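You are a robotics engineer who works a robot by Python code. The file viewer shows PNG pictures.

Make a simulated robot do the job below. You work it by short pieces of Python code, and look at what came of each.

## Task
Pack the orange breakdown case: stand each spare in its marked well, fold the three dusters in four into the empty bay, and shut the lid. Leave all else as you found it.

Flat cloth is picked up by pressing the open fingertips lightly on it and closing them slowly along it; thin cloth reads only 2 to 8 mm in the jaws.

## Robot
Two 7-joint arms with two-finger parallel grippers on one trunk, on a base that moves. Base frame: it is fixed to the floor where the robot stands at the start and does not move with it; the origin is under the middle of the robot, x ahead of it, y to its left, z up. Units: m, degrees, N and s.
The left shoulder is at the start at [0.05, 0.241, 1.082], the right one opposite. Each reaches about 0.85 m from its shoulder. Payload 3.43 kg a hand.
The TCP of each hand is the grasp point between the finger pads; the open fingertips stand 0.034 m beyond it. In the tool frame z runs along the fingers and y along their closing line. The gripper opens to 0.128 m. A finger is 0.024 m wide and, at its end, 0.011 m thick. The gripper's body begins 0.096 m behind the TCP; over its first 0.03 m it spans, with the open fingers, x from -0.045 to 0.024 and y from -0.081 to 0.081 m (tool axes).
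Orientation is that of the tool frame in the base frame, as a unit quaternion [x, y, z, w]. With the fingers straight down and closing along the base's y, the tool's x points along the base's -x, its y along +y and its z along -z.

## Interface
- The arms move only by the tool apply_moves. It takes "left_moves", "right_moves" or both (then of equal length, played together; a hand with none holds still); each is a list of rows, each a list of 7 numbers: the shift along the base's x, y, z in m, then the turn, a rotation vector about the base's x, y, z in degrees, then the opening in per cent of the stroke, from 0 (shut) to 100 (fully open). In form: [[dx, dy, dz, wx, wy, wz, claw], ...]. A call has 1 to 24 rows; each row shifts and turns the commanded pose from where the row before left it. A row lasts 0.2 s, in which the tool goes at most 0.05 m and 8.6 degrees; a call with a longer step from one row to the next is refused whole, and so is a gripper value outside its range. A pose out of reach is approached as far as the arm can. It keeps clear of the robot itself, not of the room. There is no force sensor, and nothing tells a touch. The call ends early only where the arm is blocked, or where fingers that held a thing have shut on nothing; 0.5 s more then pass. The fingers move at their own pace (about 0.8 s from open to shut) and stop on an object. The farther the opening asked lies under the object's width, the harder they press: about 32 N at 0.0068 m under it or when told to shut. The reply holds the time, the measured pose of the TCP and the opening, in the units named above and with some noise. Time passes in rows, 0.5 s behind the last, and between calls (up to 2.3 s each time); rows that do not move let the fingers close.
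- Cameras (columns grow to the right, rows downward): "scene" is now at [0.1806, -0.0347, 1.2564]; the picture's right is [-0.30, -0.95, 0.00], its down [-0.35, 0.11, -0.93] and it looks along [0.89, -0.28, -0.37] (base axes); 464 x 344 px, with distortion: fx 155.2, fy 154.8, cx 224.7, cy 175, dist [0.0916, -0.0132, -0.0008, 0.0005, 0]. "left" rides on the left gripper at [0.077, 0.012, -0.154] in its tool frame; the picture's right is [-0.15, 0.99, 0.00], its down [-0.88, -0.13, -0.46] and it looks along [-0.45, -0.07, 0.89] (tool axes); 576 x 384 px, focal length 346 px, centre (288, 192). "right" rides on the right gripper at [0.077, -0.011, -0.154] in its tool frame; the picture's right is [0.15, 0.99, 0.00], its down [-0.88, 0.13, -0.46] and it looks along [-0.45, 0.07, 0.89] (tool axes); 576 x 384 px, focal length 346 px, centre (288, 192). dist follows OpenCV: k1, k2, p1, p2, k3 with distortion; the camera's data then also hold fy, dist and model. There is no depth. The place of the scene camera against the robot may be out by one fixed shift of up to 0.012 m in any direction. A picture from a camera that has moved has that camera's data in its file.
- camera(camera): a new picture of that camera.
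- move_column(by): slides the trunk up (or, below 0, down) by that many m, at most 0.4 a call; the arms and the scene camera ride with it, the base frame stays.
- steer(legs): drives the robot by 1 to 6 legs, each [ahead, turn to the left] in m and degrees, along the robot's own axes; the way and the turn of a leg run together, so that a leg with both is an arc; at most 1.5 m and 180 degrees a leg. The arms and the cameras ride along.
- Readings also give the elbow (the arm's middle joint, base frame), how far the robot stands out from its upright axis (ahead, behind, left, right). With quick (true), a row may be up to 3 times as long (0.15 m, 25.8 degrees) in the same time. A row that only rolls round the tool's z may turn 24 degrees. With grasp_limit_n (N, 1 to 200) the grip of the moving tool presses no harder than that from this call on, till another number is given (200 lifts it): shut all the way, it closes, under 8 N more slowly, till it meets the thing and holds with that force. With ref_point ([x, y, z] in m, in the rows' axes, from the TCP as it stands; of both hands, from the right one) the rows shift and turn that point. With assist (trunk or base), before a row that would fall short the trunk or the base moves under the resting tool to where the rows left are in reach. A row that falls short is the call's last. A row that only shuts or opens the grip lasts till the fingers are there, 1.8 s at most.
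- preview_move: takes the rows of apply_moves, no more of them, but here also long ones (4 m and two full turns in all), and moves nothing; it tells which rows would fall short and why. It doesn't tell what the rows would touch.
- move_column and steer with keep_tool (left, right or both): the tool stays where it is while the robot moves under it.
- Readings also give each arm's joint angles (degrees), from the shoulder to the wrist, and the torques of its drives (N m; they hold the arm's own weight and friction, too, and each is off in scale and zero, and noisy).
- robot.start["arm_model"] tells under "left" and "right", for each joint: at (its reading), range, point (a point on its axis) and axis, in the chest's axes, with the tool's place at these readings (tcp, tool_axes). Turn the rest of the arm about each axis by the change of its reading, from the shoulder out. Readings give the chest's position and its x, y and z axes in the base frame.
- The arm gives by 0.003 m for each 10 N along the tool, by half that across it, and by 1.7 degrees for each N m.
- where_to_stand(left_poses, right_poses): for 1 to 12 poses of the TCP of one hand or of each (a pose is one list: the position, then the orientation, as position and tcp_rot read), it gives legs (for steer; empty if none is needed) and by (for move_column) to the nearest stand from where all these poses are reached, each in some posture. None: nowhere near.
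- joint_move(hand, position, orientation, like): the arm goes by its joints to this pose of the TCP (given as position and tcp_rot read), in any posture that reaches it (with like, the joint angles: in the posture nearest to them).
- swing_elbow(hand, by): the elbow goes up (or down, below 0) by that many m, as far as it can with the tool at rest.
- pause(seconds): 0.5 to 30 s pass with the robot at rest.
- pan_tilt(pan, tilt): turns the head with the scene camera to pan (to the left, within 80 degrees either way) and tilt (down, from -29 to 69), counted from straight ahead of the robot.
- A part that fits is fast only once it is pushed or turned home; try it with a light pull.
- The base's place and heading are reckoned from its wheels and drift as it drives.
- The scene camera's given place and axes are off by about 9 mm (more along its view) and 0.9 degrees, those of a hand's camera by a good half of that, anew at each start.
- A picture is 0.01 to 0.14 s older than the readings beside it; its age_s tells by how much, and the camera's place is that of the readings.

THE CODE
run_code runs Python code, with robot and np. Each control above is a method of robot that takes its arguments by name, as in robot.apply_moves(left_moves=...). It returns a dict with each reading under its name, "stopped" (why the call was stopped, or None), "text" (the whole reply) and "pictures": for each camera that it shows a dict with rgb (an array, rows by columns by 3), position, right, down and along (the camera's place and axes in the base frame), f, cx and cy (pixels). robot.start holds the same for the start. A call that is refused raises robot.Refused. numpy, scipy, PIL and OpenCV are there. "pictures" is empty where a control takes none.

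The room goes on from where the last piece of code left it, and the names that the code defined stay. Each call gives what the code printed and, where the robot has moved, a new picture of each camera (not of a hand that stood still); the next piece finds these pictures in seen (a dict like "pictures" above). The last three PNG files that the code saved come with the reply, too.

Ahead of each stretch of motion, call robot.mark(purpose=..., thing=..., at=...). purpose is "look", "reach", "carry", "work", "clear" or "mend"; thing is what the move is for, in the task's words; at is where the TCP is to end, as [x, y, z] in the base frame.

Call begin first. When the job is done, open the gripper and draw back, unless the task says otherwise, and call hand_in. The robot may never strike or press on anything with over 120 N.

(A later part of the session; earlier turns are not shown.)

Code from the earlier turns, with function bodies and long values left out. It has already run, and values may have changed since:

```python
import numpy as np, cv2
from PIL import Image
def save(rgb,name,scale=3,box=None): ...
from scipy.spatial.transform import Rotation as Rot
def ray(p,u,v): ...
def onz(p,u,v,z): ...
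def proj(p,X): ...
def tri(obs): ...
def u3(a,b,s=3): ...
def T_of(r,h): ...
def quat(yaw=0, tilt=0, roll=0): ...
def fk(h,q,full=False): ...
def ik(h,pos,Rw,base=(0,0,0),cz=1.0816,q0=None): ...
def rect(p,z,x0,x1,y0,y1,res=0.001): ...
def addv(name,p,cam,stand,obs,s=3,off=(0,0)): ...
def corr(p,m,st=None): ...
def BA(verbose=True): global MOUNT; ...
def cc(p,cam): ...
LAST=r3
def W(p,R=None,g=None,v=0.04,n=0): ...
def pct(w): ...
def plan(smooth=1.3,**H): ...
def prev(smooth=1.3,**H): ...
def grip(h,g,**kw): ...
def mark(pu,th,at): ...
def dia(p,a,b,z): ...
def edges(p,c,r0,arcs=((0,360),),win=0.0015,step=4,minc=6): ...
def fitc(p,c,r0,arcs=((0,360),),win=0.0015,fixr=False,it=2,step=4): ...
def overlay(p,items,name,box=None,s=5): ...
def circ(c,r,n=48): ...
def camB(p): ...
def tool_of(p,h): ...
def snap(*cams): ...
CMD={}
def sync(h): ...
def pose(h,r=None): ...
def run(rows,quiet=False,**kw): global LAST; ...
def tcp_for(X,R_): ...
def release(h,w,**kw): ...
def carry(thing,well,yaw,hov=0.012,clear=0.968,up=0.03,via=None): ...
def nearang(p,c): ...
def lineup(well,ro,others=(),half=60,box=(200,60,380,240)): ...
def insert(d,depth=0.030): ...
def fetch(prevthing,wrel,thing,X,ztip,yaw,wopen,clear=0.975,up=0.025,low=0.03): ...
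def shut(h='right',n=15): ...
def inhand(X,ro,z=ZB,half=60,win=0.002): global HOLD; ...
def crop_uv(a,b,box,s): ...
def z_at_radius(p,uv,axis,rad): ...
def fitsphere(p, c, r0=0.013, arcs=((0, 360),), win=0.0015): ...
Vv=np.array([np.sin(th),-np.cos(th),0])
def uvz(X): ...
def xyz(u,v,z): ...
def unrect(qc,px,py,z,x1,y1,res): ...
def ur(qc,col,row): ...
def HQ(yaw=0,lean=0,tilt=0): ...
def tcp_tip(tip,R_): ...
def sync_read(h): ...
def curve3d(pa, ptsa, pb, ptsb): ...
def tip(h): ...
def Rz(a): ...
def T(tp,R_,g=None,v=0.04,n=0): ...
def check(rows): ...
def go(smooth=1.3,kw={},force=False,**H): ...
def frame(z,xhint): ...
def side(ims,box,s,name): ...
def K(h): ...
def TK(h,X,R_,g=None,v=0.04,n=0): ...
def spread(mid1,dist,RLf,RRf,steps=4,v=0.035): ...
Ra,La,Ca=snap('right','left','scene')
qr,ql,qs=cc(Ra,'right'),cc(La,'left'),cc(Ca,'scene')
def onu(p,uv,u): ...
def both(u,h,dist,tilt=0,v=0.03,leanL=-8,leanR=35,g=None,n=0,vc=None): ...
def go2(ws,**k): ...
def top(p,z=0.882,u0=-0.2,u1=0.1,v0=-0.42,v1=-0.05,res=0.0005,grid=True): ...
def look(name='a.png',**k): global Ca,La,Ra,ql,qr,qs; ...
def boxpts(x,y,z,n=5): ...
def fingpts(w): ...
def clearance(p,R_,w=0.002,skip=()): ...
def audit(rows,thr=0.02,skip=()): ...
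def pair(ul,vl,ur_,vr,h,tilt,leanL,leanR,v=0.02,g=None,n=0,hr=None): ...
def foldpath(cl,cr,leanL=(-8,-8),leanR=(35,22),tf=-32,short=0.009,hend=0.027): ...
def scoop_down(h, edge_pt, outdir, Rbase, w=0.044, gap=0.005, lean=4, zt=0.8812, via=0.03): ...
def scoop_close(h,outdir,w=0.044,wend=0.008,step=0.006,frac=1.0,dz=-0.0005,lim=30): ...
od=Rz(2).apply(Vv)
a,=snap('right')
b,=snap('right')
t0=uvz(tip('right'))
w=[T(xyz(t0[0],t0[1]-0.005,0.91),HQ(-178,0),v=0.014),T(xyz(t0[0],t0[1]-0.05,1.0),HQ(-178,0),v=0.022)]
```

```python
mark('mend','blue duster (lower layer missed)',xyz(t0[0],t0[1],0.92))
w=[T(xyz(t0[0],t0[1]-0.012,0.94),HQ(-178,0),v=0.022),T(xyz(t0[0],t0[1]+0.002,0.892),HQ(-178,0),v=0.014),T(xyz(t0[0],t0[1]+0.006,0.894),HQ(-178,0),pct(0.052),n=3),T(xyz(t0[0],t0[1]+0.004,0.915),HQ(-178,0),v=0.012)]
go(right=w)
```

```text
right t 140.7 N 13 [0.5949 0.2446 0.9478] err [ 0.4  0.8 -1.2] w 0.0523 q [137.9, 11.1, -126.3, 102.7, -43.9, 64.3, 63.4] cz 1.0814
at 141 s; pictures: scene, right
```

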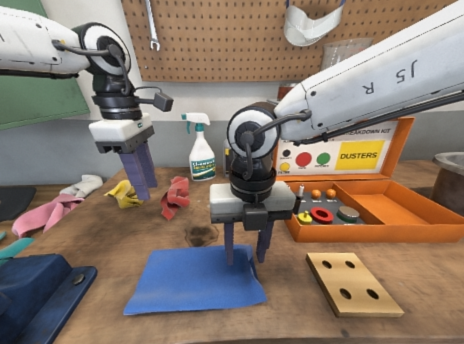

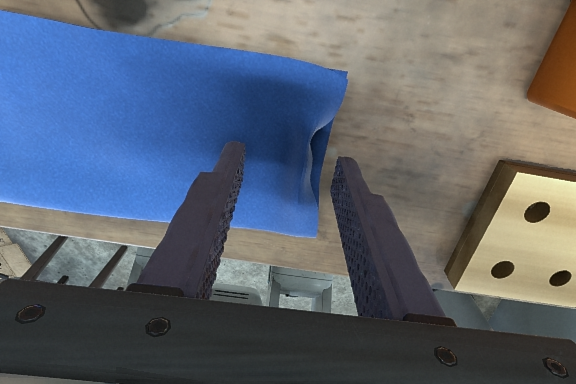

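```python
look();save(Ca['rgb'],'c.png',7,(120,190,320,344));save(Ra['rgb'],'b.png',2)
```

```text
at 141 s; pictures: a.png, c.png, b.png
```

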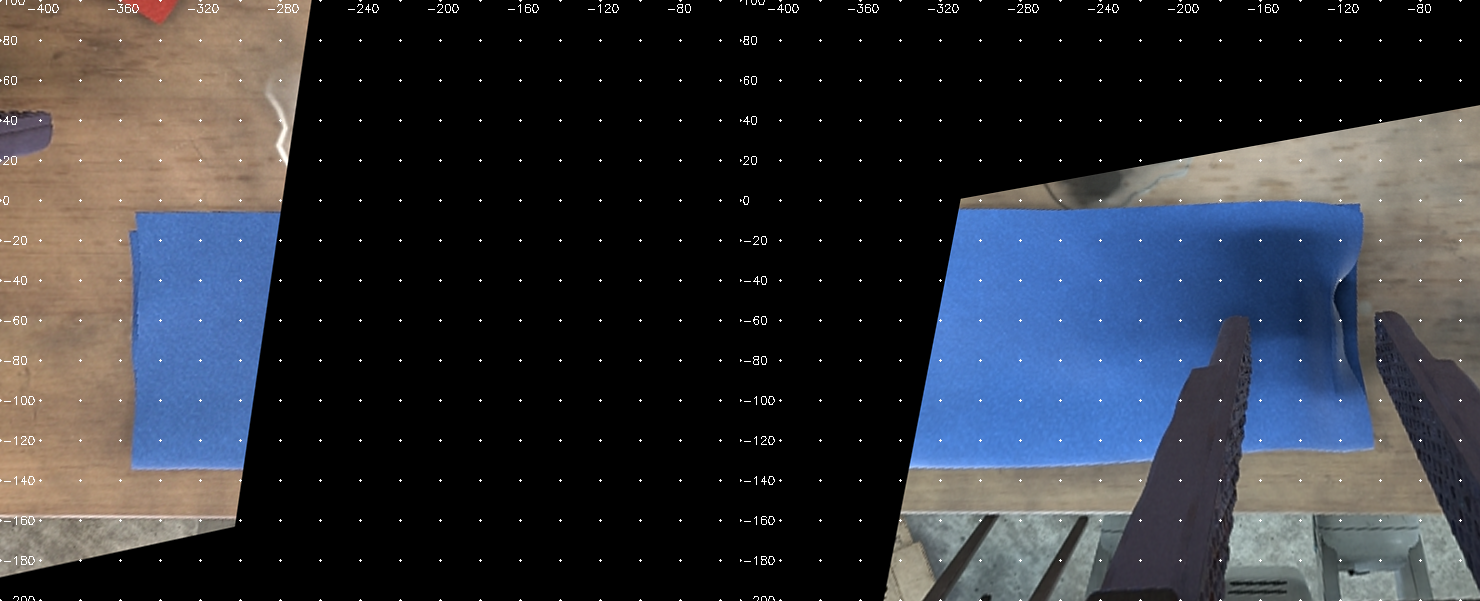

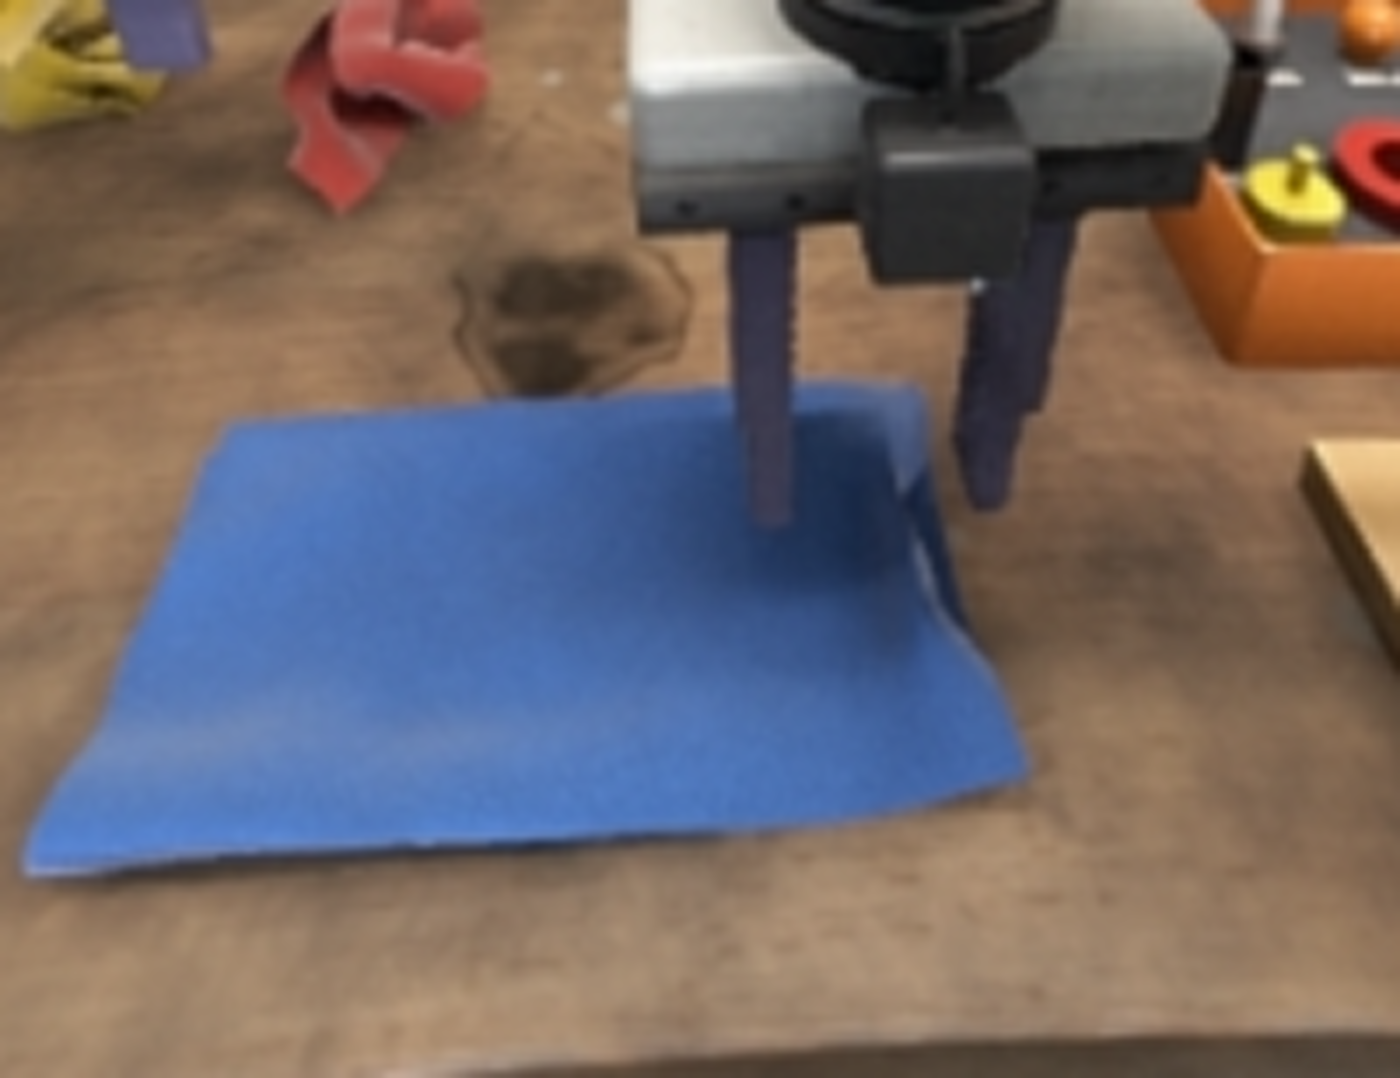

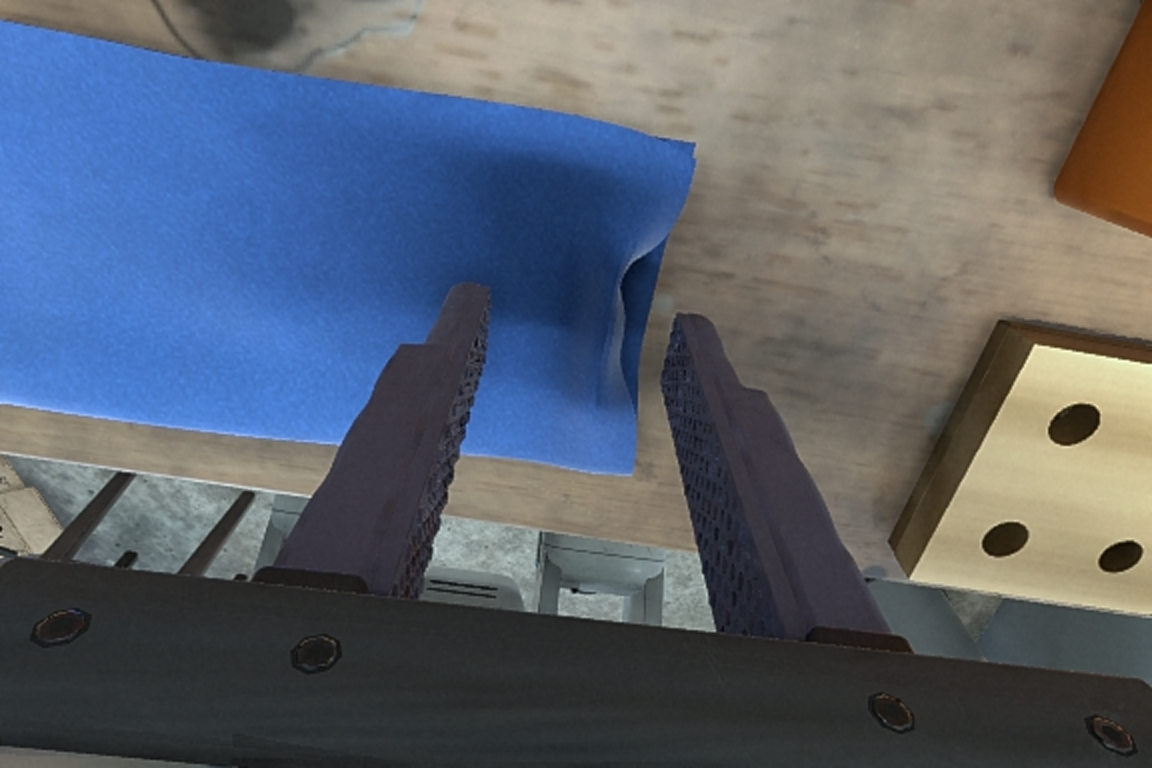

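```python
w=scoop_down('right',xyz(-0.058,-0.111,0),od,HQ(-178),w=0.044,gap=-0.008,lean=1,zt=0.8785,via=0.028)
go(right=w[1:]) if False else go(right=[dict(w[0],v=0.012,n=1.5),w[1],w[2]]);a,=snap('right')
scoop_close('right',od,wend=0.004);b,=snap('right')
side((a,b),(150,20,430,280),3.3,'a.png');print(LAST['right_joint torques'])
```

```text
right t 142.1 N 6 [0.5955 0.2469 0.9158] err [0.5 0.7 3.3] w 0.0441 q [135.0, 10.1, -128.2, 104.4, -46.8, 59.2, 65.2] cz 1.0816
right t 144.6 N 8 [0.5969 0.2651 0.9159] err [ 0.7 -1.   3.6] w 0.0027 q [134.0, 7.4, -126.8, 102.0, -46.1, 59.7, 66.0] cz 1.0814
[5.94, 0.07, 3.19, -2.31, 0.37, -0.65, -0.05]
at 145 s; pictures: scene, right, a.png
```

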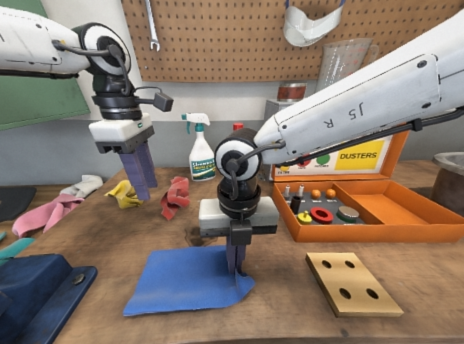

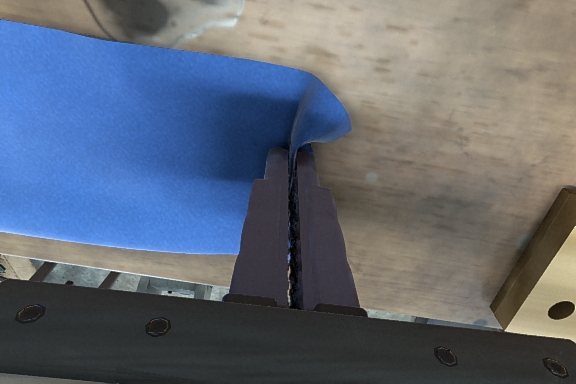

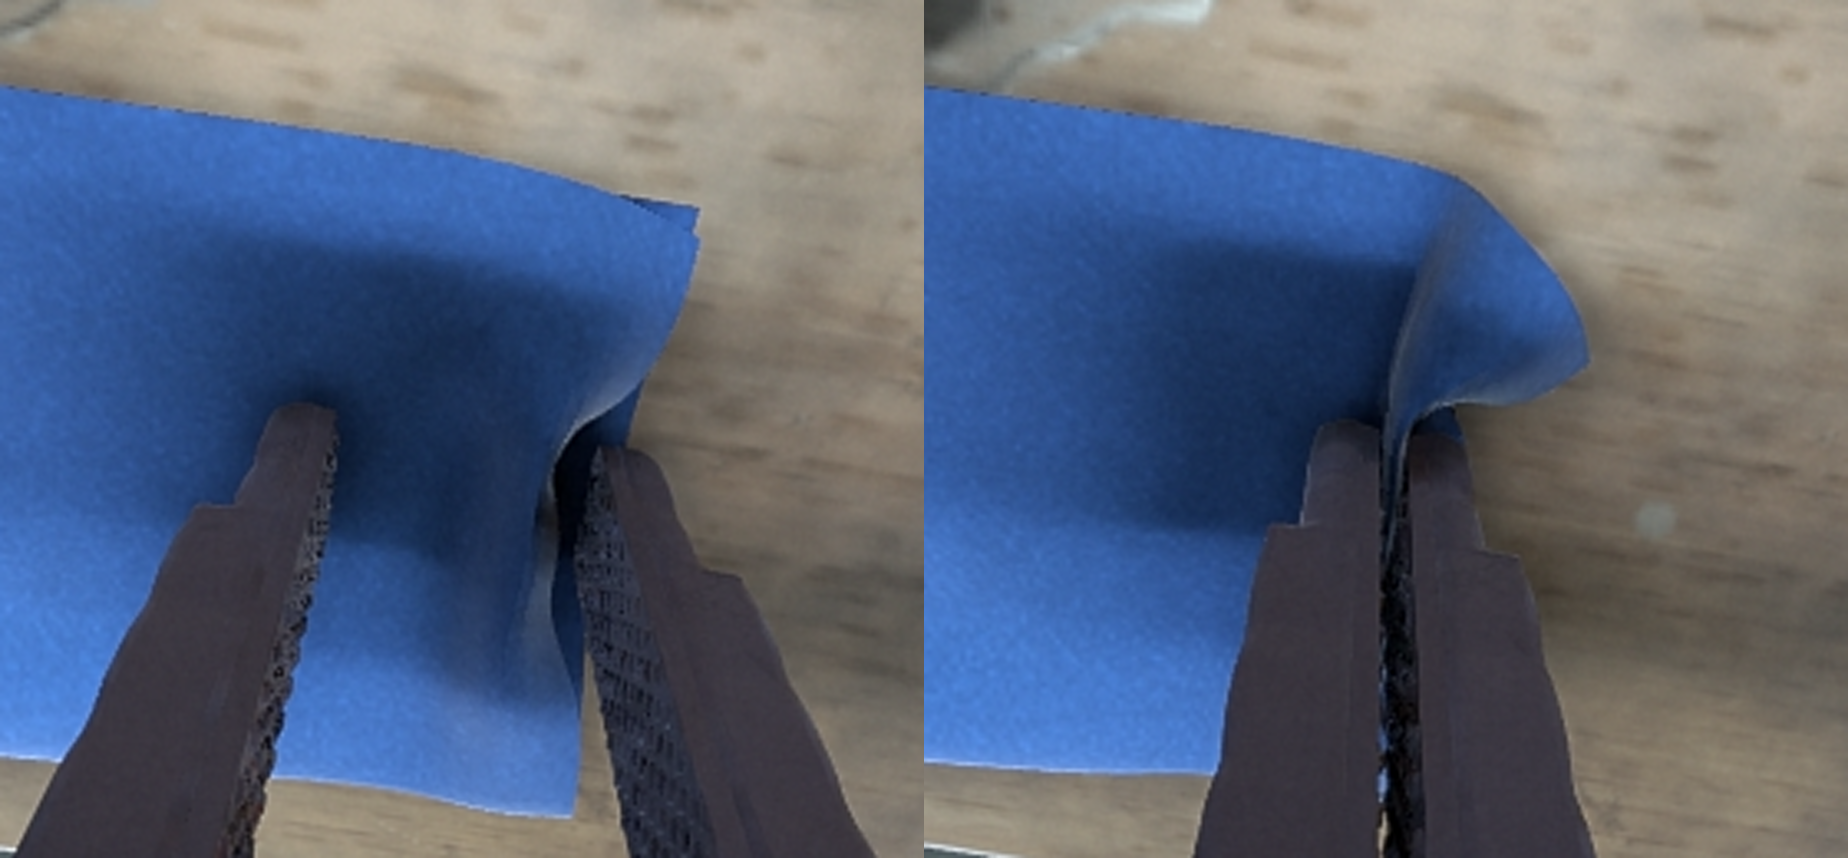

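```python
t0=uvz(tip('right'));print(t0)
w=[T(xyz(t0[0],t0[1]-0.003,0.91),HQ(-178,0),v=0.014),T(xyz(t0[0],t0[1]-0.045,1.0),HQ(-178,0),v=0.022)]
mark('carry','blue duster',xyz(0.1,0.29,1.0))
go(right=w)
look();save(Ca['rgb'],'c.png',7,(120,150,320,344));save(Ra['rgb'],'b.png',2);Image.fromarray(top(qr)).save('a.png')
```

```text
[-0.0597 -0.161   0.8783]
right t 146.7 N 9 [0.6012 0.3118 1.0334] err [ 0.6  0.3 -0.6] w 0.0027 q [140.2, 2.2, -117.5, 85.2, -36.3, 78.3, 62.4] cz 1.082
at 147 s; pictures: scene, right, c.png, b.png, a.png
```

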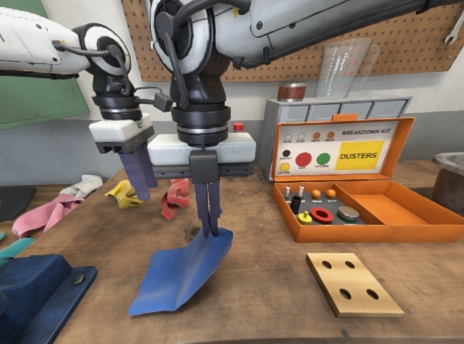

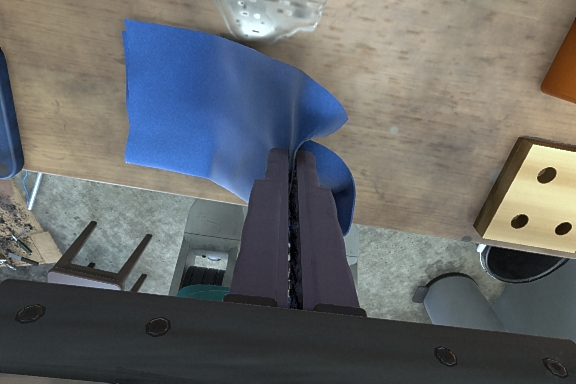

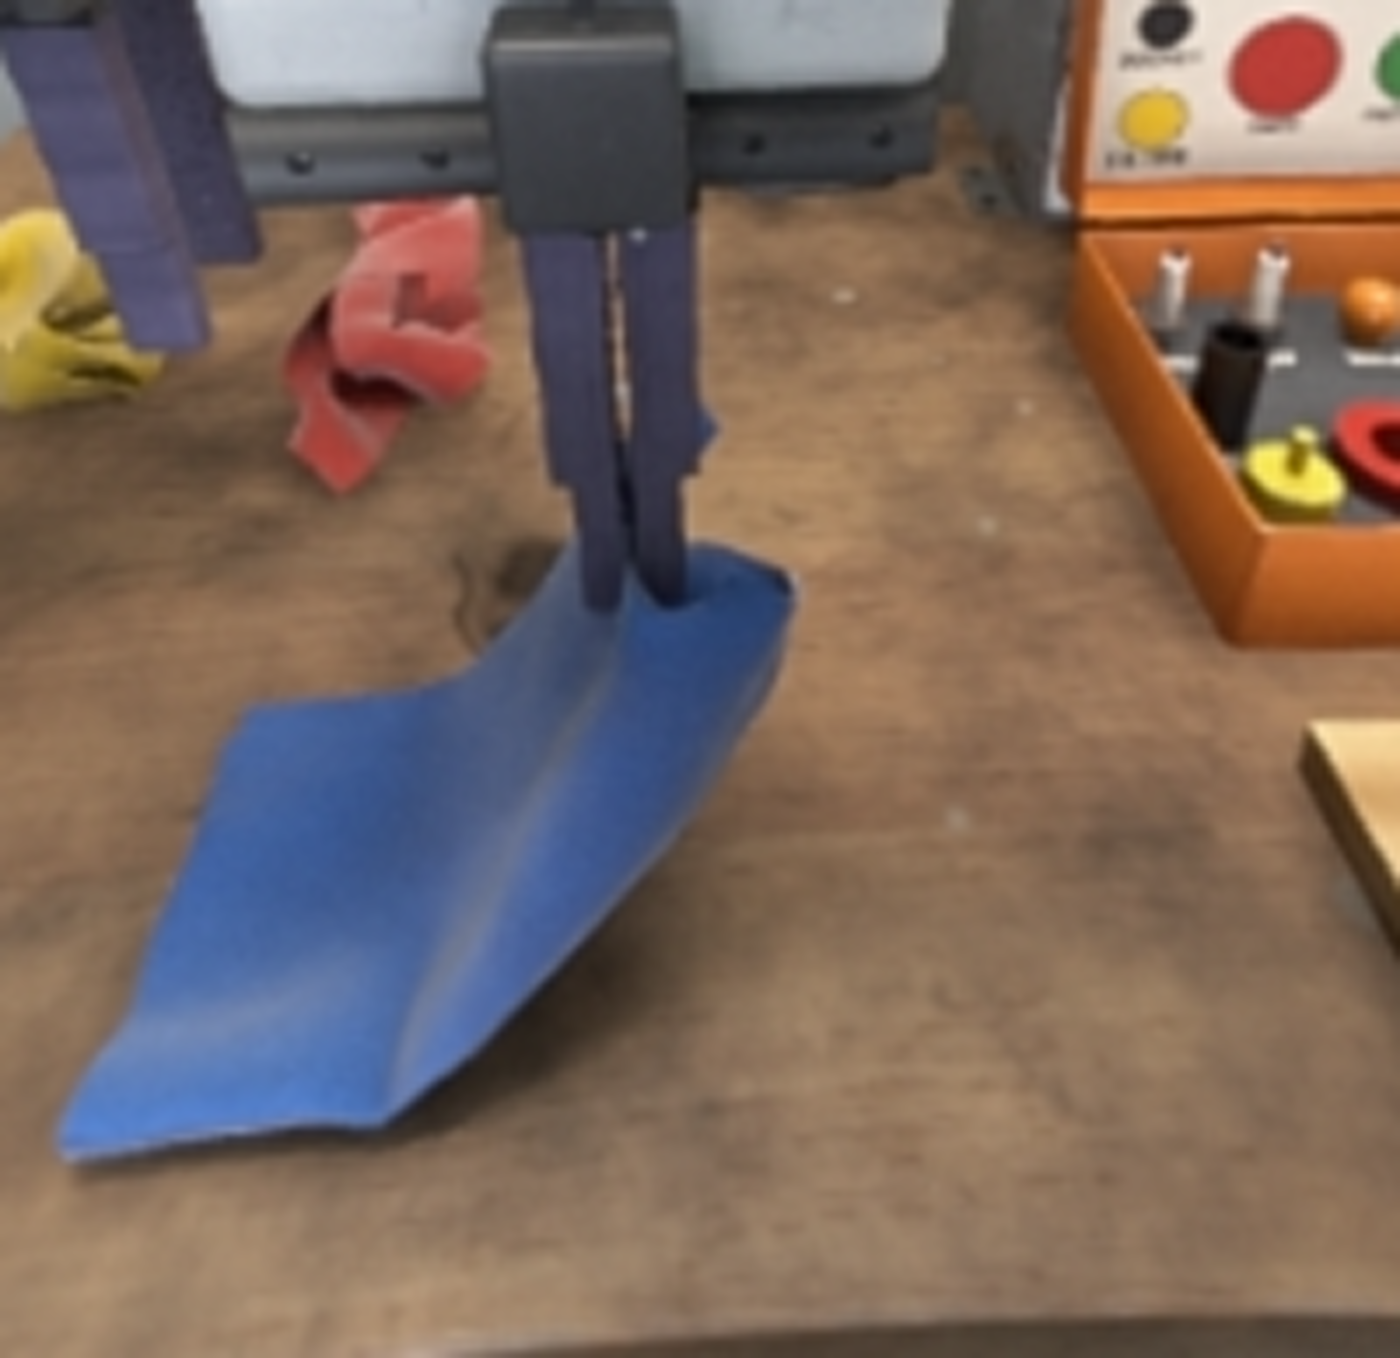

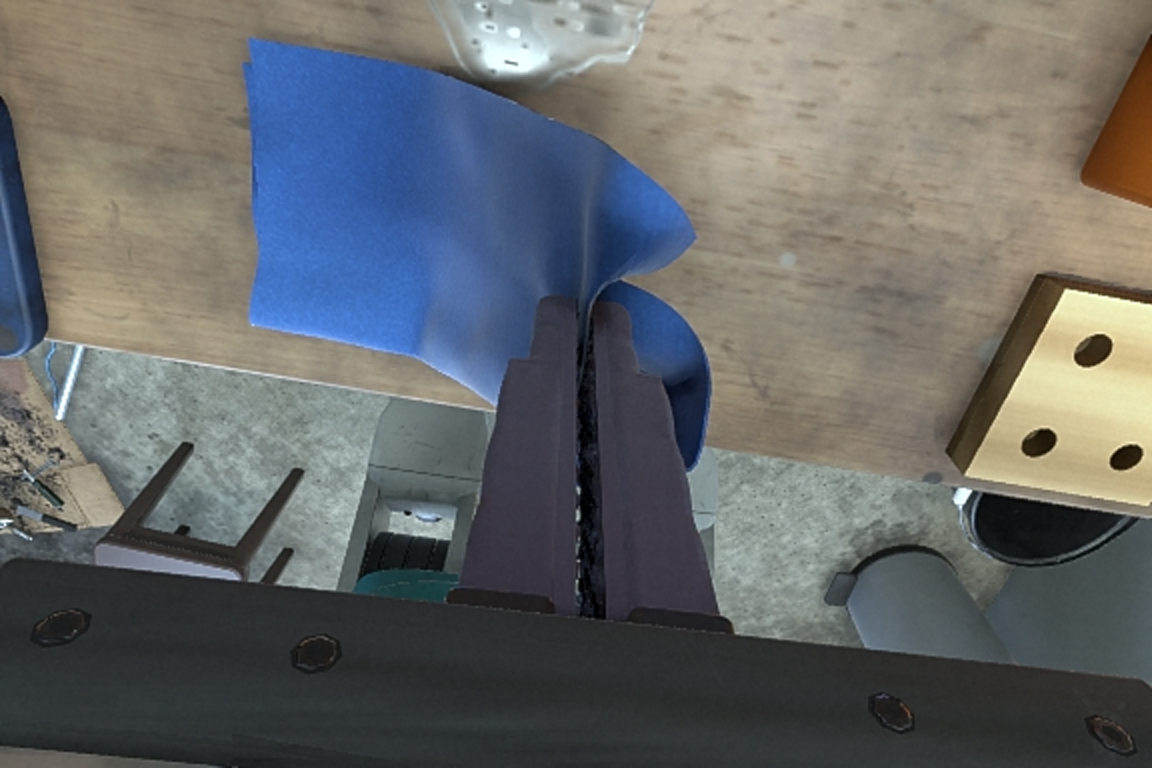

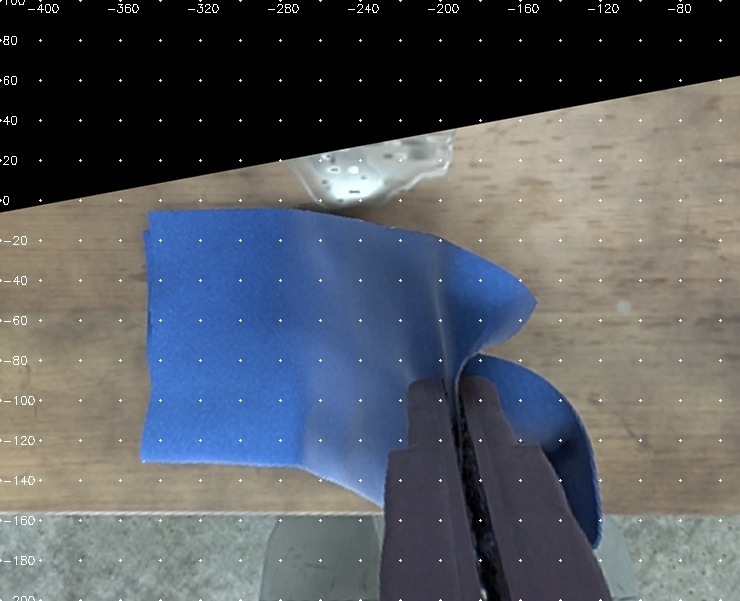

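```python
mark('carry','blue duster',CMD['right'][0]+[0,0,0.11])
r=robot.move_column(by=0.11);LAST=r;print(r['text'])
```

```text
time_s: 148.8
left_position: [0.7459, 0.4576, 1.144]
left_tcp_rot: [-0.672, 0.741, -0.001, 0.0]
left_grip_width: 0.0399
left_joint angles: [129.4, 24.8, -121.6, 72.5, -52.8, 90.1, -52.9]
left_joint torques: [17.92, -0.92, 4.27, -2.82, 0.2, 0.1, 0.03]
left_elbow: [0.514, 0.65, 1.367]
right_position: [0.6012, 0.3118, 1.1424]
right_tcp_rot: [1.0, -0.031, -0.002, 0.0]
right_grip_width: 0.0027
right_joint angles: [140.5, 2.1, -117.9, 85.3, -35.8, 78.1, 62.1]
right_joint torques: [10.27, 6.21, 4.05, -4.26, 0.14, 0.11, -0.03]
right_elbow: [0.438, 0.064, 1.425]
trunk travel left (down, up): [-0.363, 0.038]
robot x, y, heading: [0.2008, 0.3171, -5.2]
stands out: [0.59, 0.28, 0.43, 0.3]
chest position: [0.2048, 0.3203, 1.1916]
chest axes: [[0.9962, -0.0876, -0.0002], [0.0876, 0.9962, 0.0], [0.0002, 0.0, 1.0]]
head pan, tilt: [-2.9, 30.0]
at 149 s; pictures: scene, right, left
```

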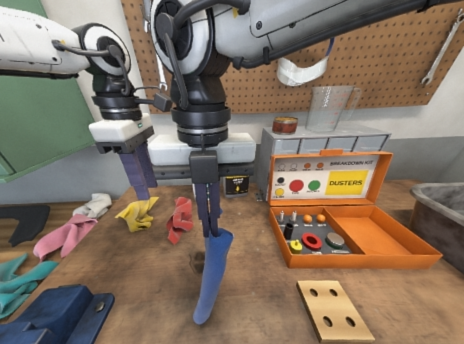

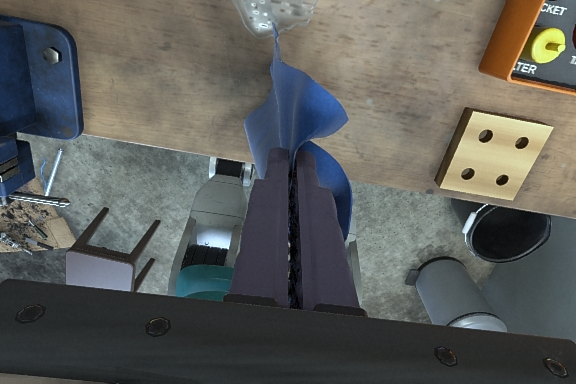

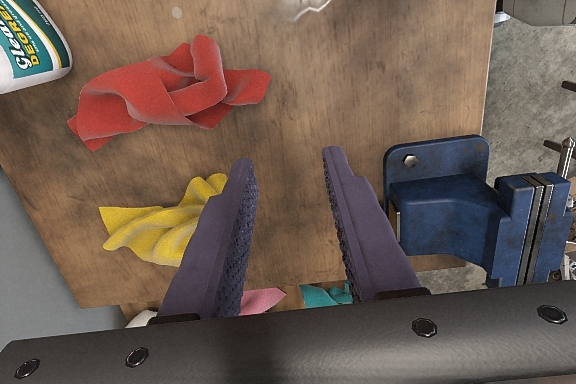

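```python
look()
for h,p in (('left',La),('right',Ra)): print(h,CMD[h][0],np.array(LAST[h+'_position']),tool_of(p,h)[0])
save(Ca['rgb'],'c.png',7,(120,150,320,344));save(Ra['rgb'],'b.png',2);save(La['rgb'],'a.png',2)
```

```text
left [0.7453 0.4571 1.034 ] [0.7459 0.4576 1.144 ] [0.7459 0.4563 1.1448]
right [0.6006 0.3115 1.034 ] [0.6012 0.3118 1.1424] [0.6024 0.3093 1.143 ]
at 150 s; pictures: c.png, b.png, a.png
```

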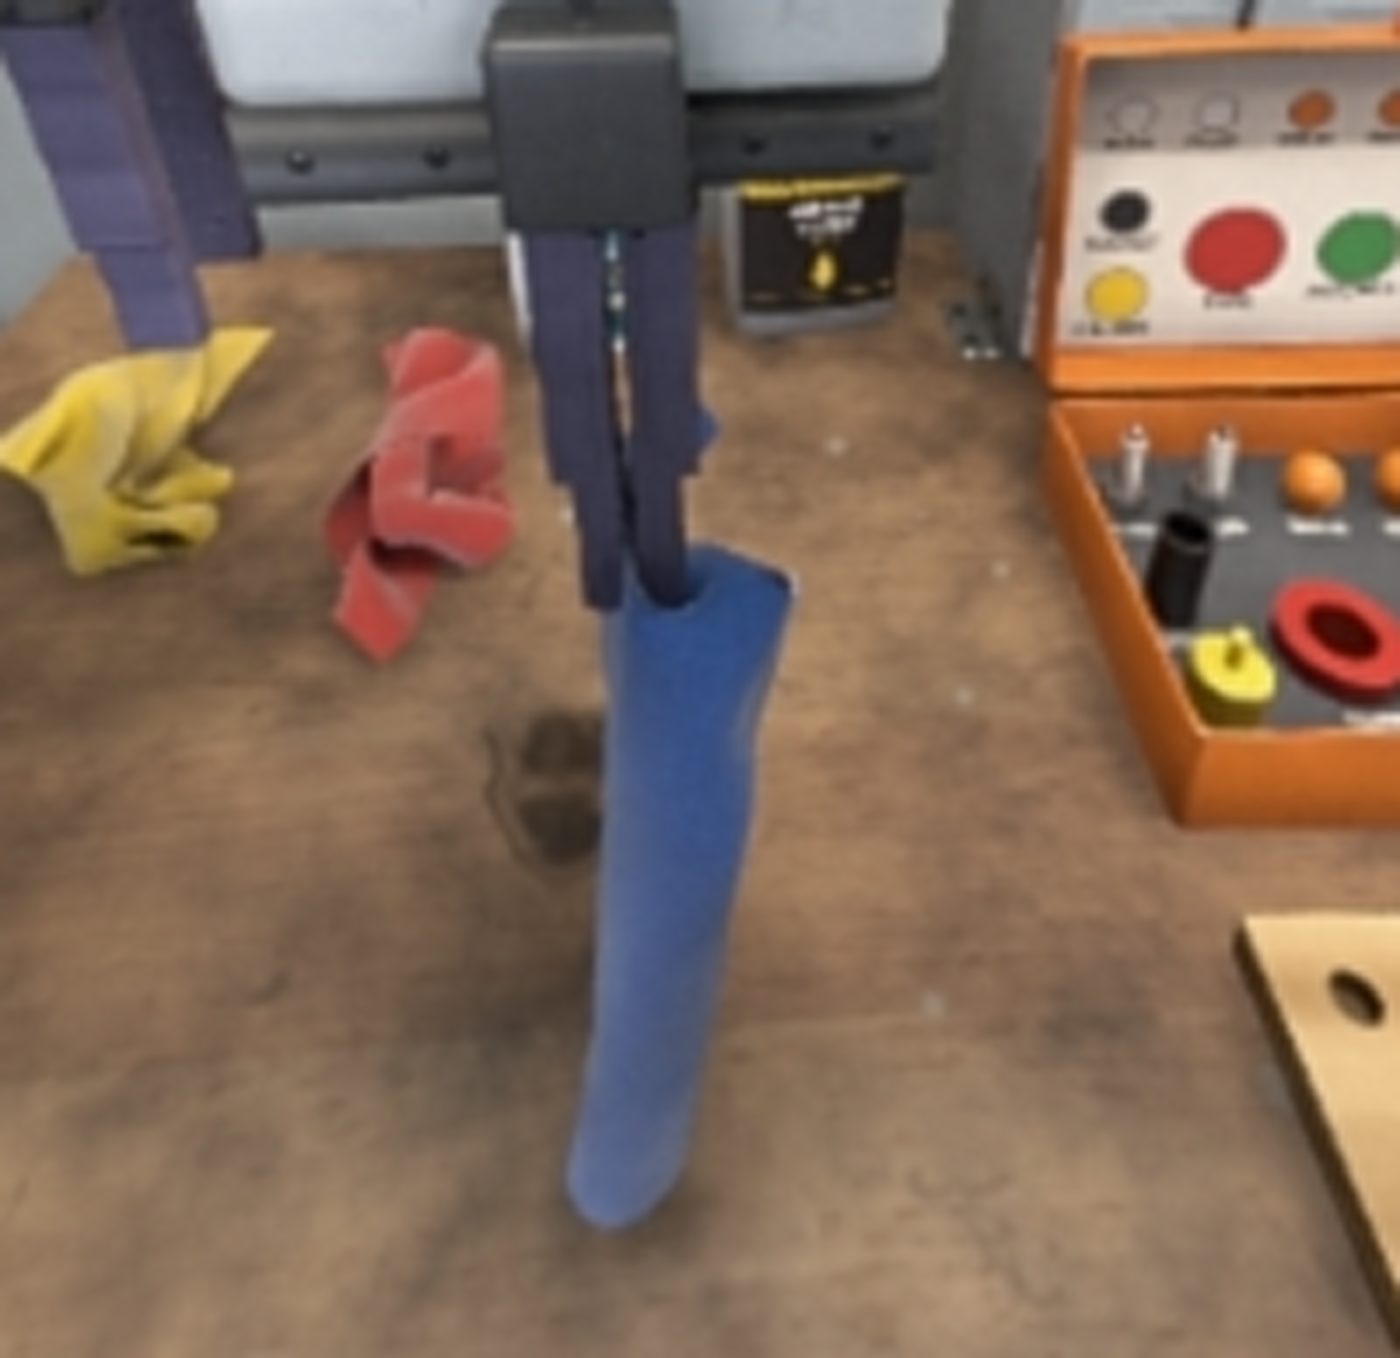

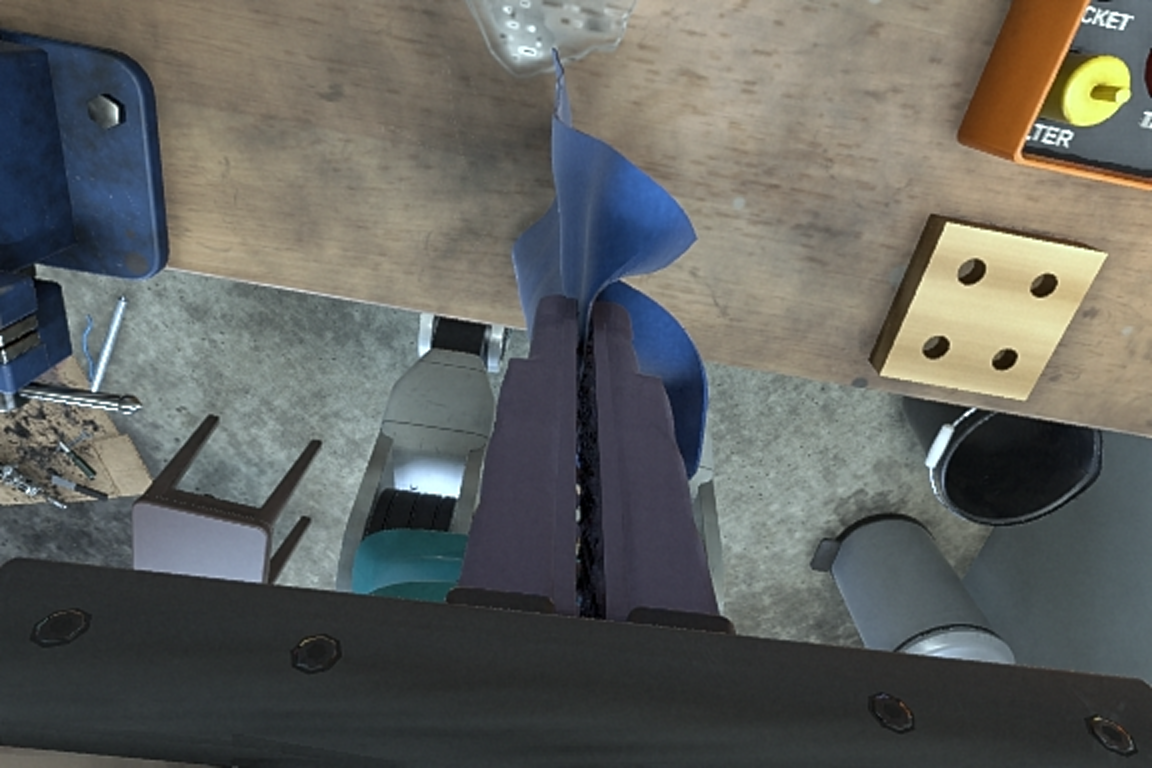

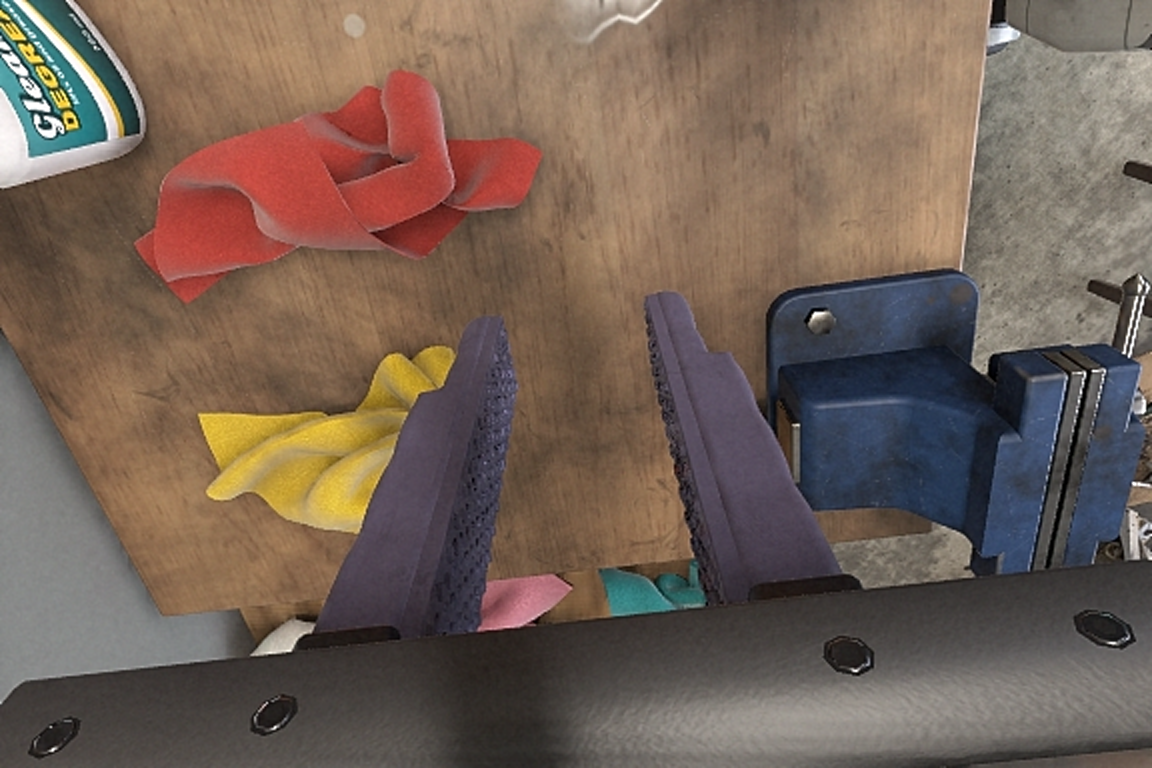

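```python
Lred2=La
for h in CMD: CMD[h]=(CMD[h][0]+[0,0,0.11],CMD[h][1])
for uu in (-0.12,-0.11): print(uvz(onu(qs,crop_uv(612,1228,(120,150),7),uu)))
print(uvz(onz(qr,*u3(555,48,2),0.917)))
VB=0.288
w=[T(xyz(-0.058,-0.16,1.16),HQ(-170,0,3),v=0.03),T(xyz(-0.03,0.08,1.17),HQ(-125,0,8),v=0.036),T(xyz(0.035,VB-0.02,1.168),HQ(-92,0,10),v=0.03),T(xyz(0.046,VB,1.15),HQ(-90,0,10),v=0.018),T(xyz(0.046,VB,1.10),HQ(-90,0,10),v=0.018)]
rows=plan(right=w);audit(rows,0.04)
mark('carry','blue duster',w[-1]['p'])
go(right=w)
```

```text
[-0.12   -0.2192  0.906 ]
[-0.11   -0.2216  0.8755]
[ 0.0101 -0.2282  0.917 ]
right 22 {}
right t 154.7 N 22 [ 0.6527 -0.19    1.1326] err [ 0.9 -0.2 -0.9] w 0.0025 q [135.3, 64.3, -121.4, 80.3, -76.0, 93.7, -76.9] cz 1.1917
at 155 s; pictures: scene, right
```

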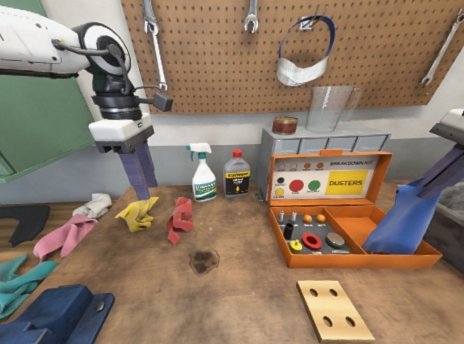

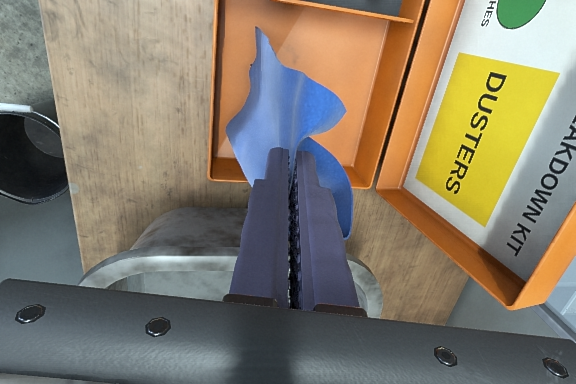

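```python
def lookbay(z=0.886):
    global Ra,Ca,qr,qs
    Ra,Ca=snap('right','scene');qr,qs=cc(Ra,'right'),cc(Ca,'scene')
    Image.fromarray(top(qr,z,-0.03,0.22,0.16,0.42,0.00035)).save('a.png');save(Ra['rgb'],'b.png',2);save(Ca['rgb'],'c.png',7,(290,110,464,290))
lookbay()
```

```text
at 156 s; pictures: a.png, b.png, c.png
```

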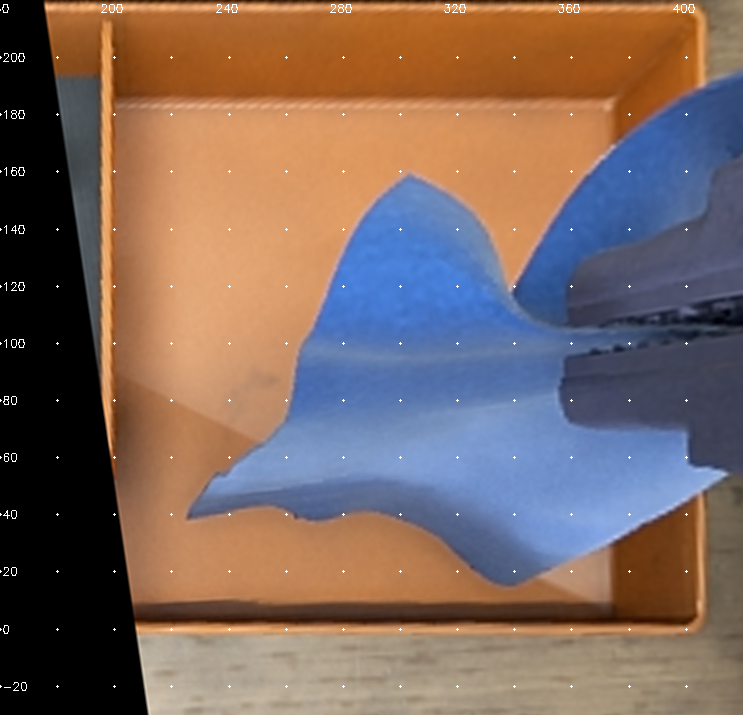

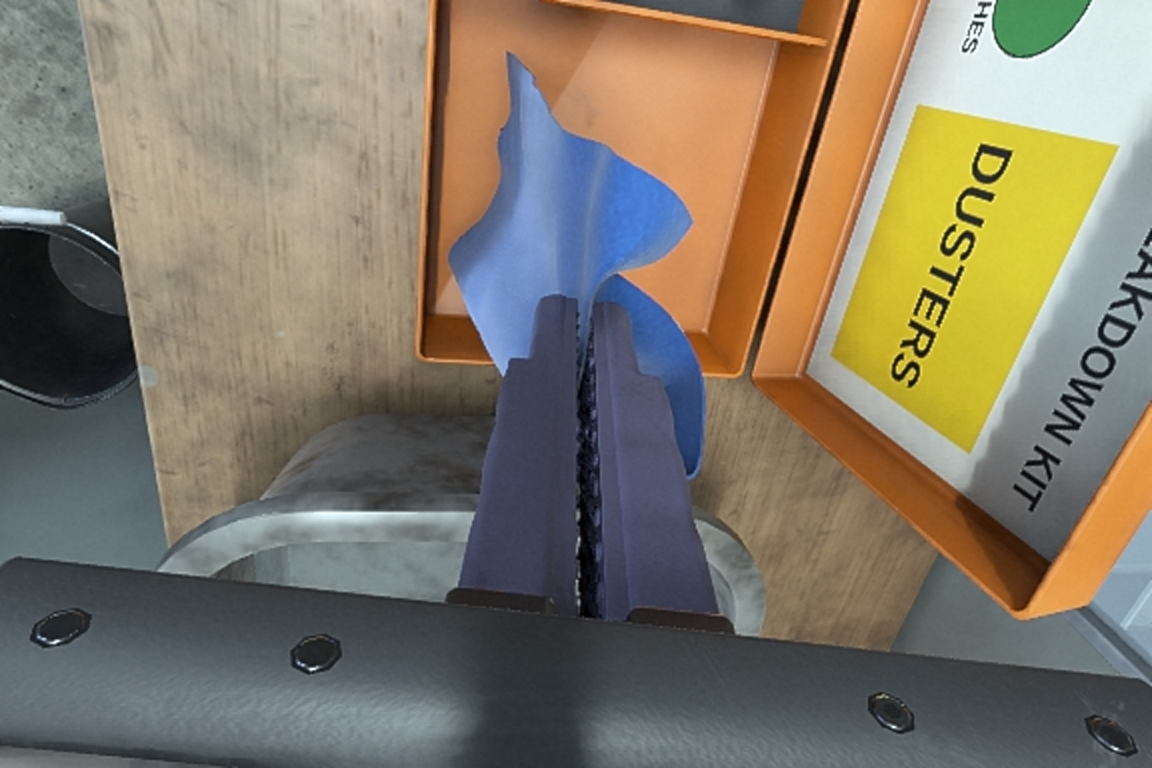

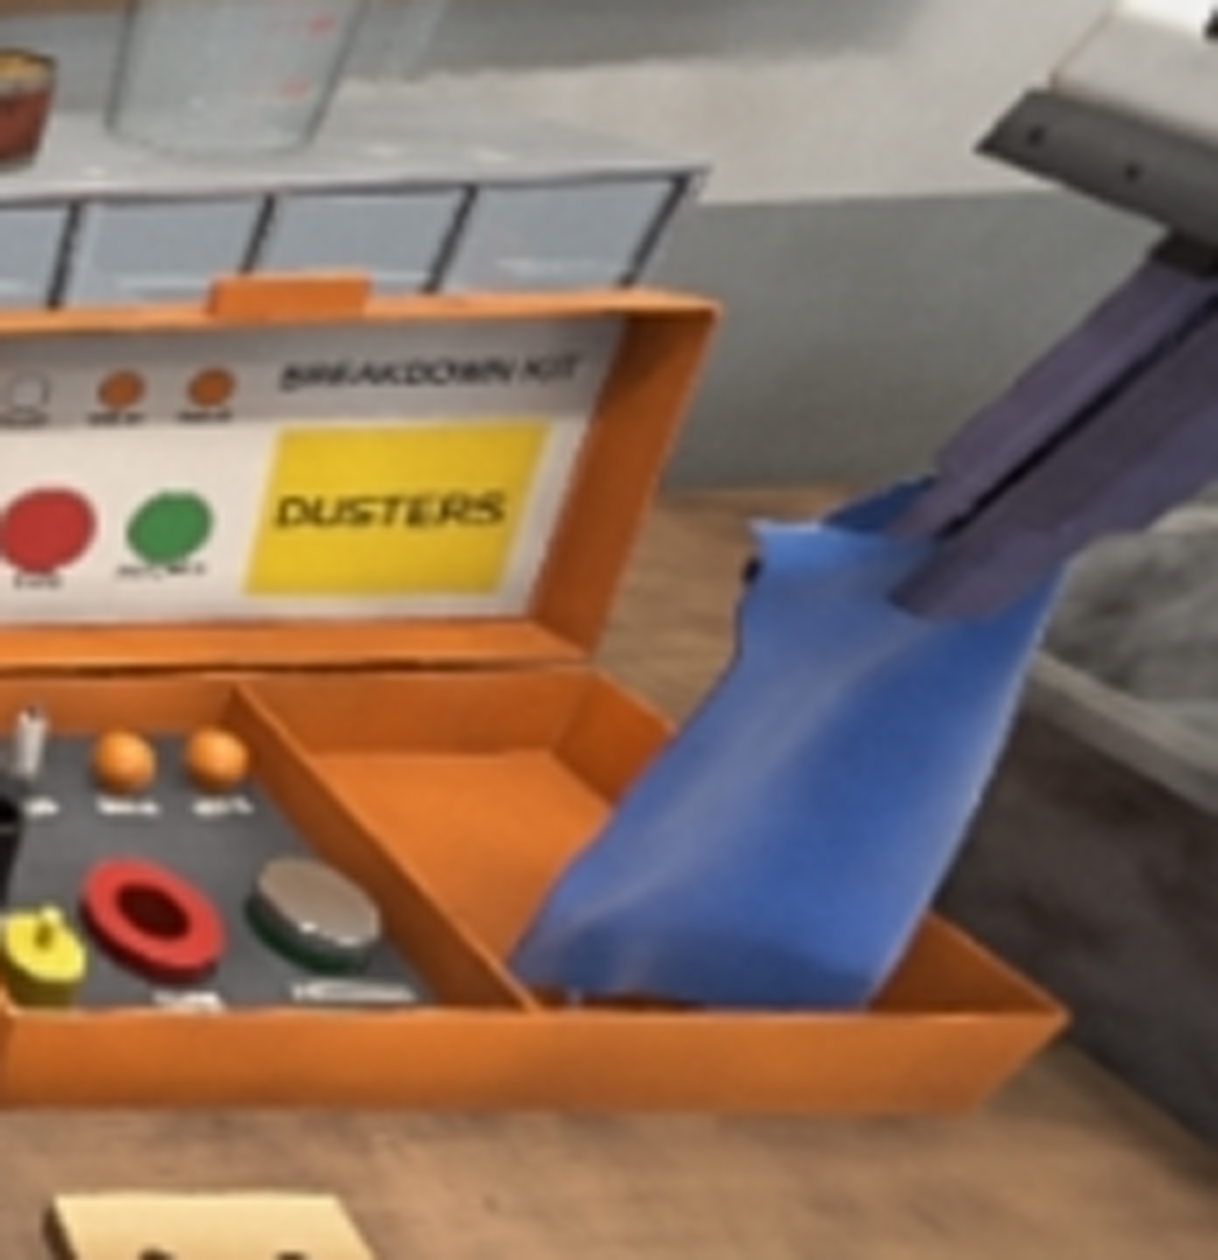

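```python
b7=(290,110)
X,e=tri([(qr,*u3(508,52,2)),(qs,*crop_uv(510,968,b7,7))]);print(uvz(X),e,uvz(tip('right')))
ZY=0.8845
w=[T(xyz(0.054,VB+0.004,1.075),HQ(-86,0,10),v=0.012),T(xyz(0.075,VB+0.004,1.056),HQ(-86,0,12),v=0.014),T(xyz(0.158,VB+0.002,0.972),HQ(-89,0,17),v=0.018)]
rows=plan(right=w);audit(rows,0.04)
mark('work','blue duster (second fold)',w[-1]['p'])
go(right=w);lookbay()
```

```text
[0.0361 0.2246 0.9155] [0.0008473577340923183, 0.0008473577340925207] [0.046 0.288 1.1  ]
right 12 {'back': (0.037, 11), 'lid': (0.0256, 11)}
right t 158.4 N 12 [ 0.7596 -0.2017  1.0037] err [ 0.5  0.7 -0.8] w 0.0025 q [113.2, 54.9, -122.7, 66.2, -74.8, 66.6, -83.3] cz 1.1919
at 158 s; pictures: scene, right, a.png, b.png, c.png
```

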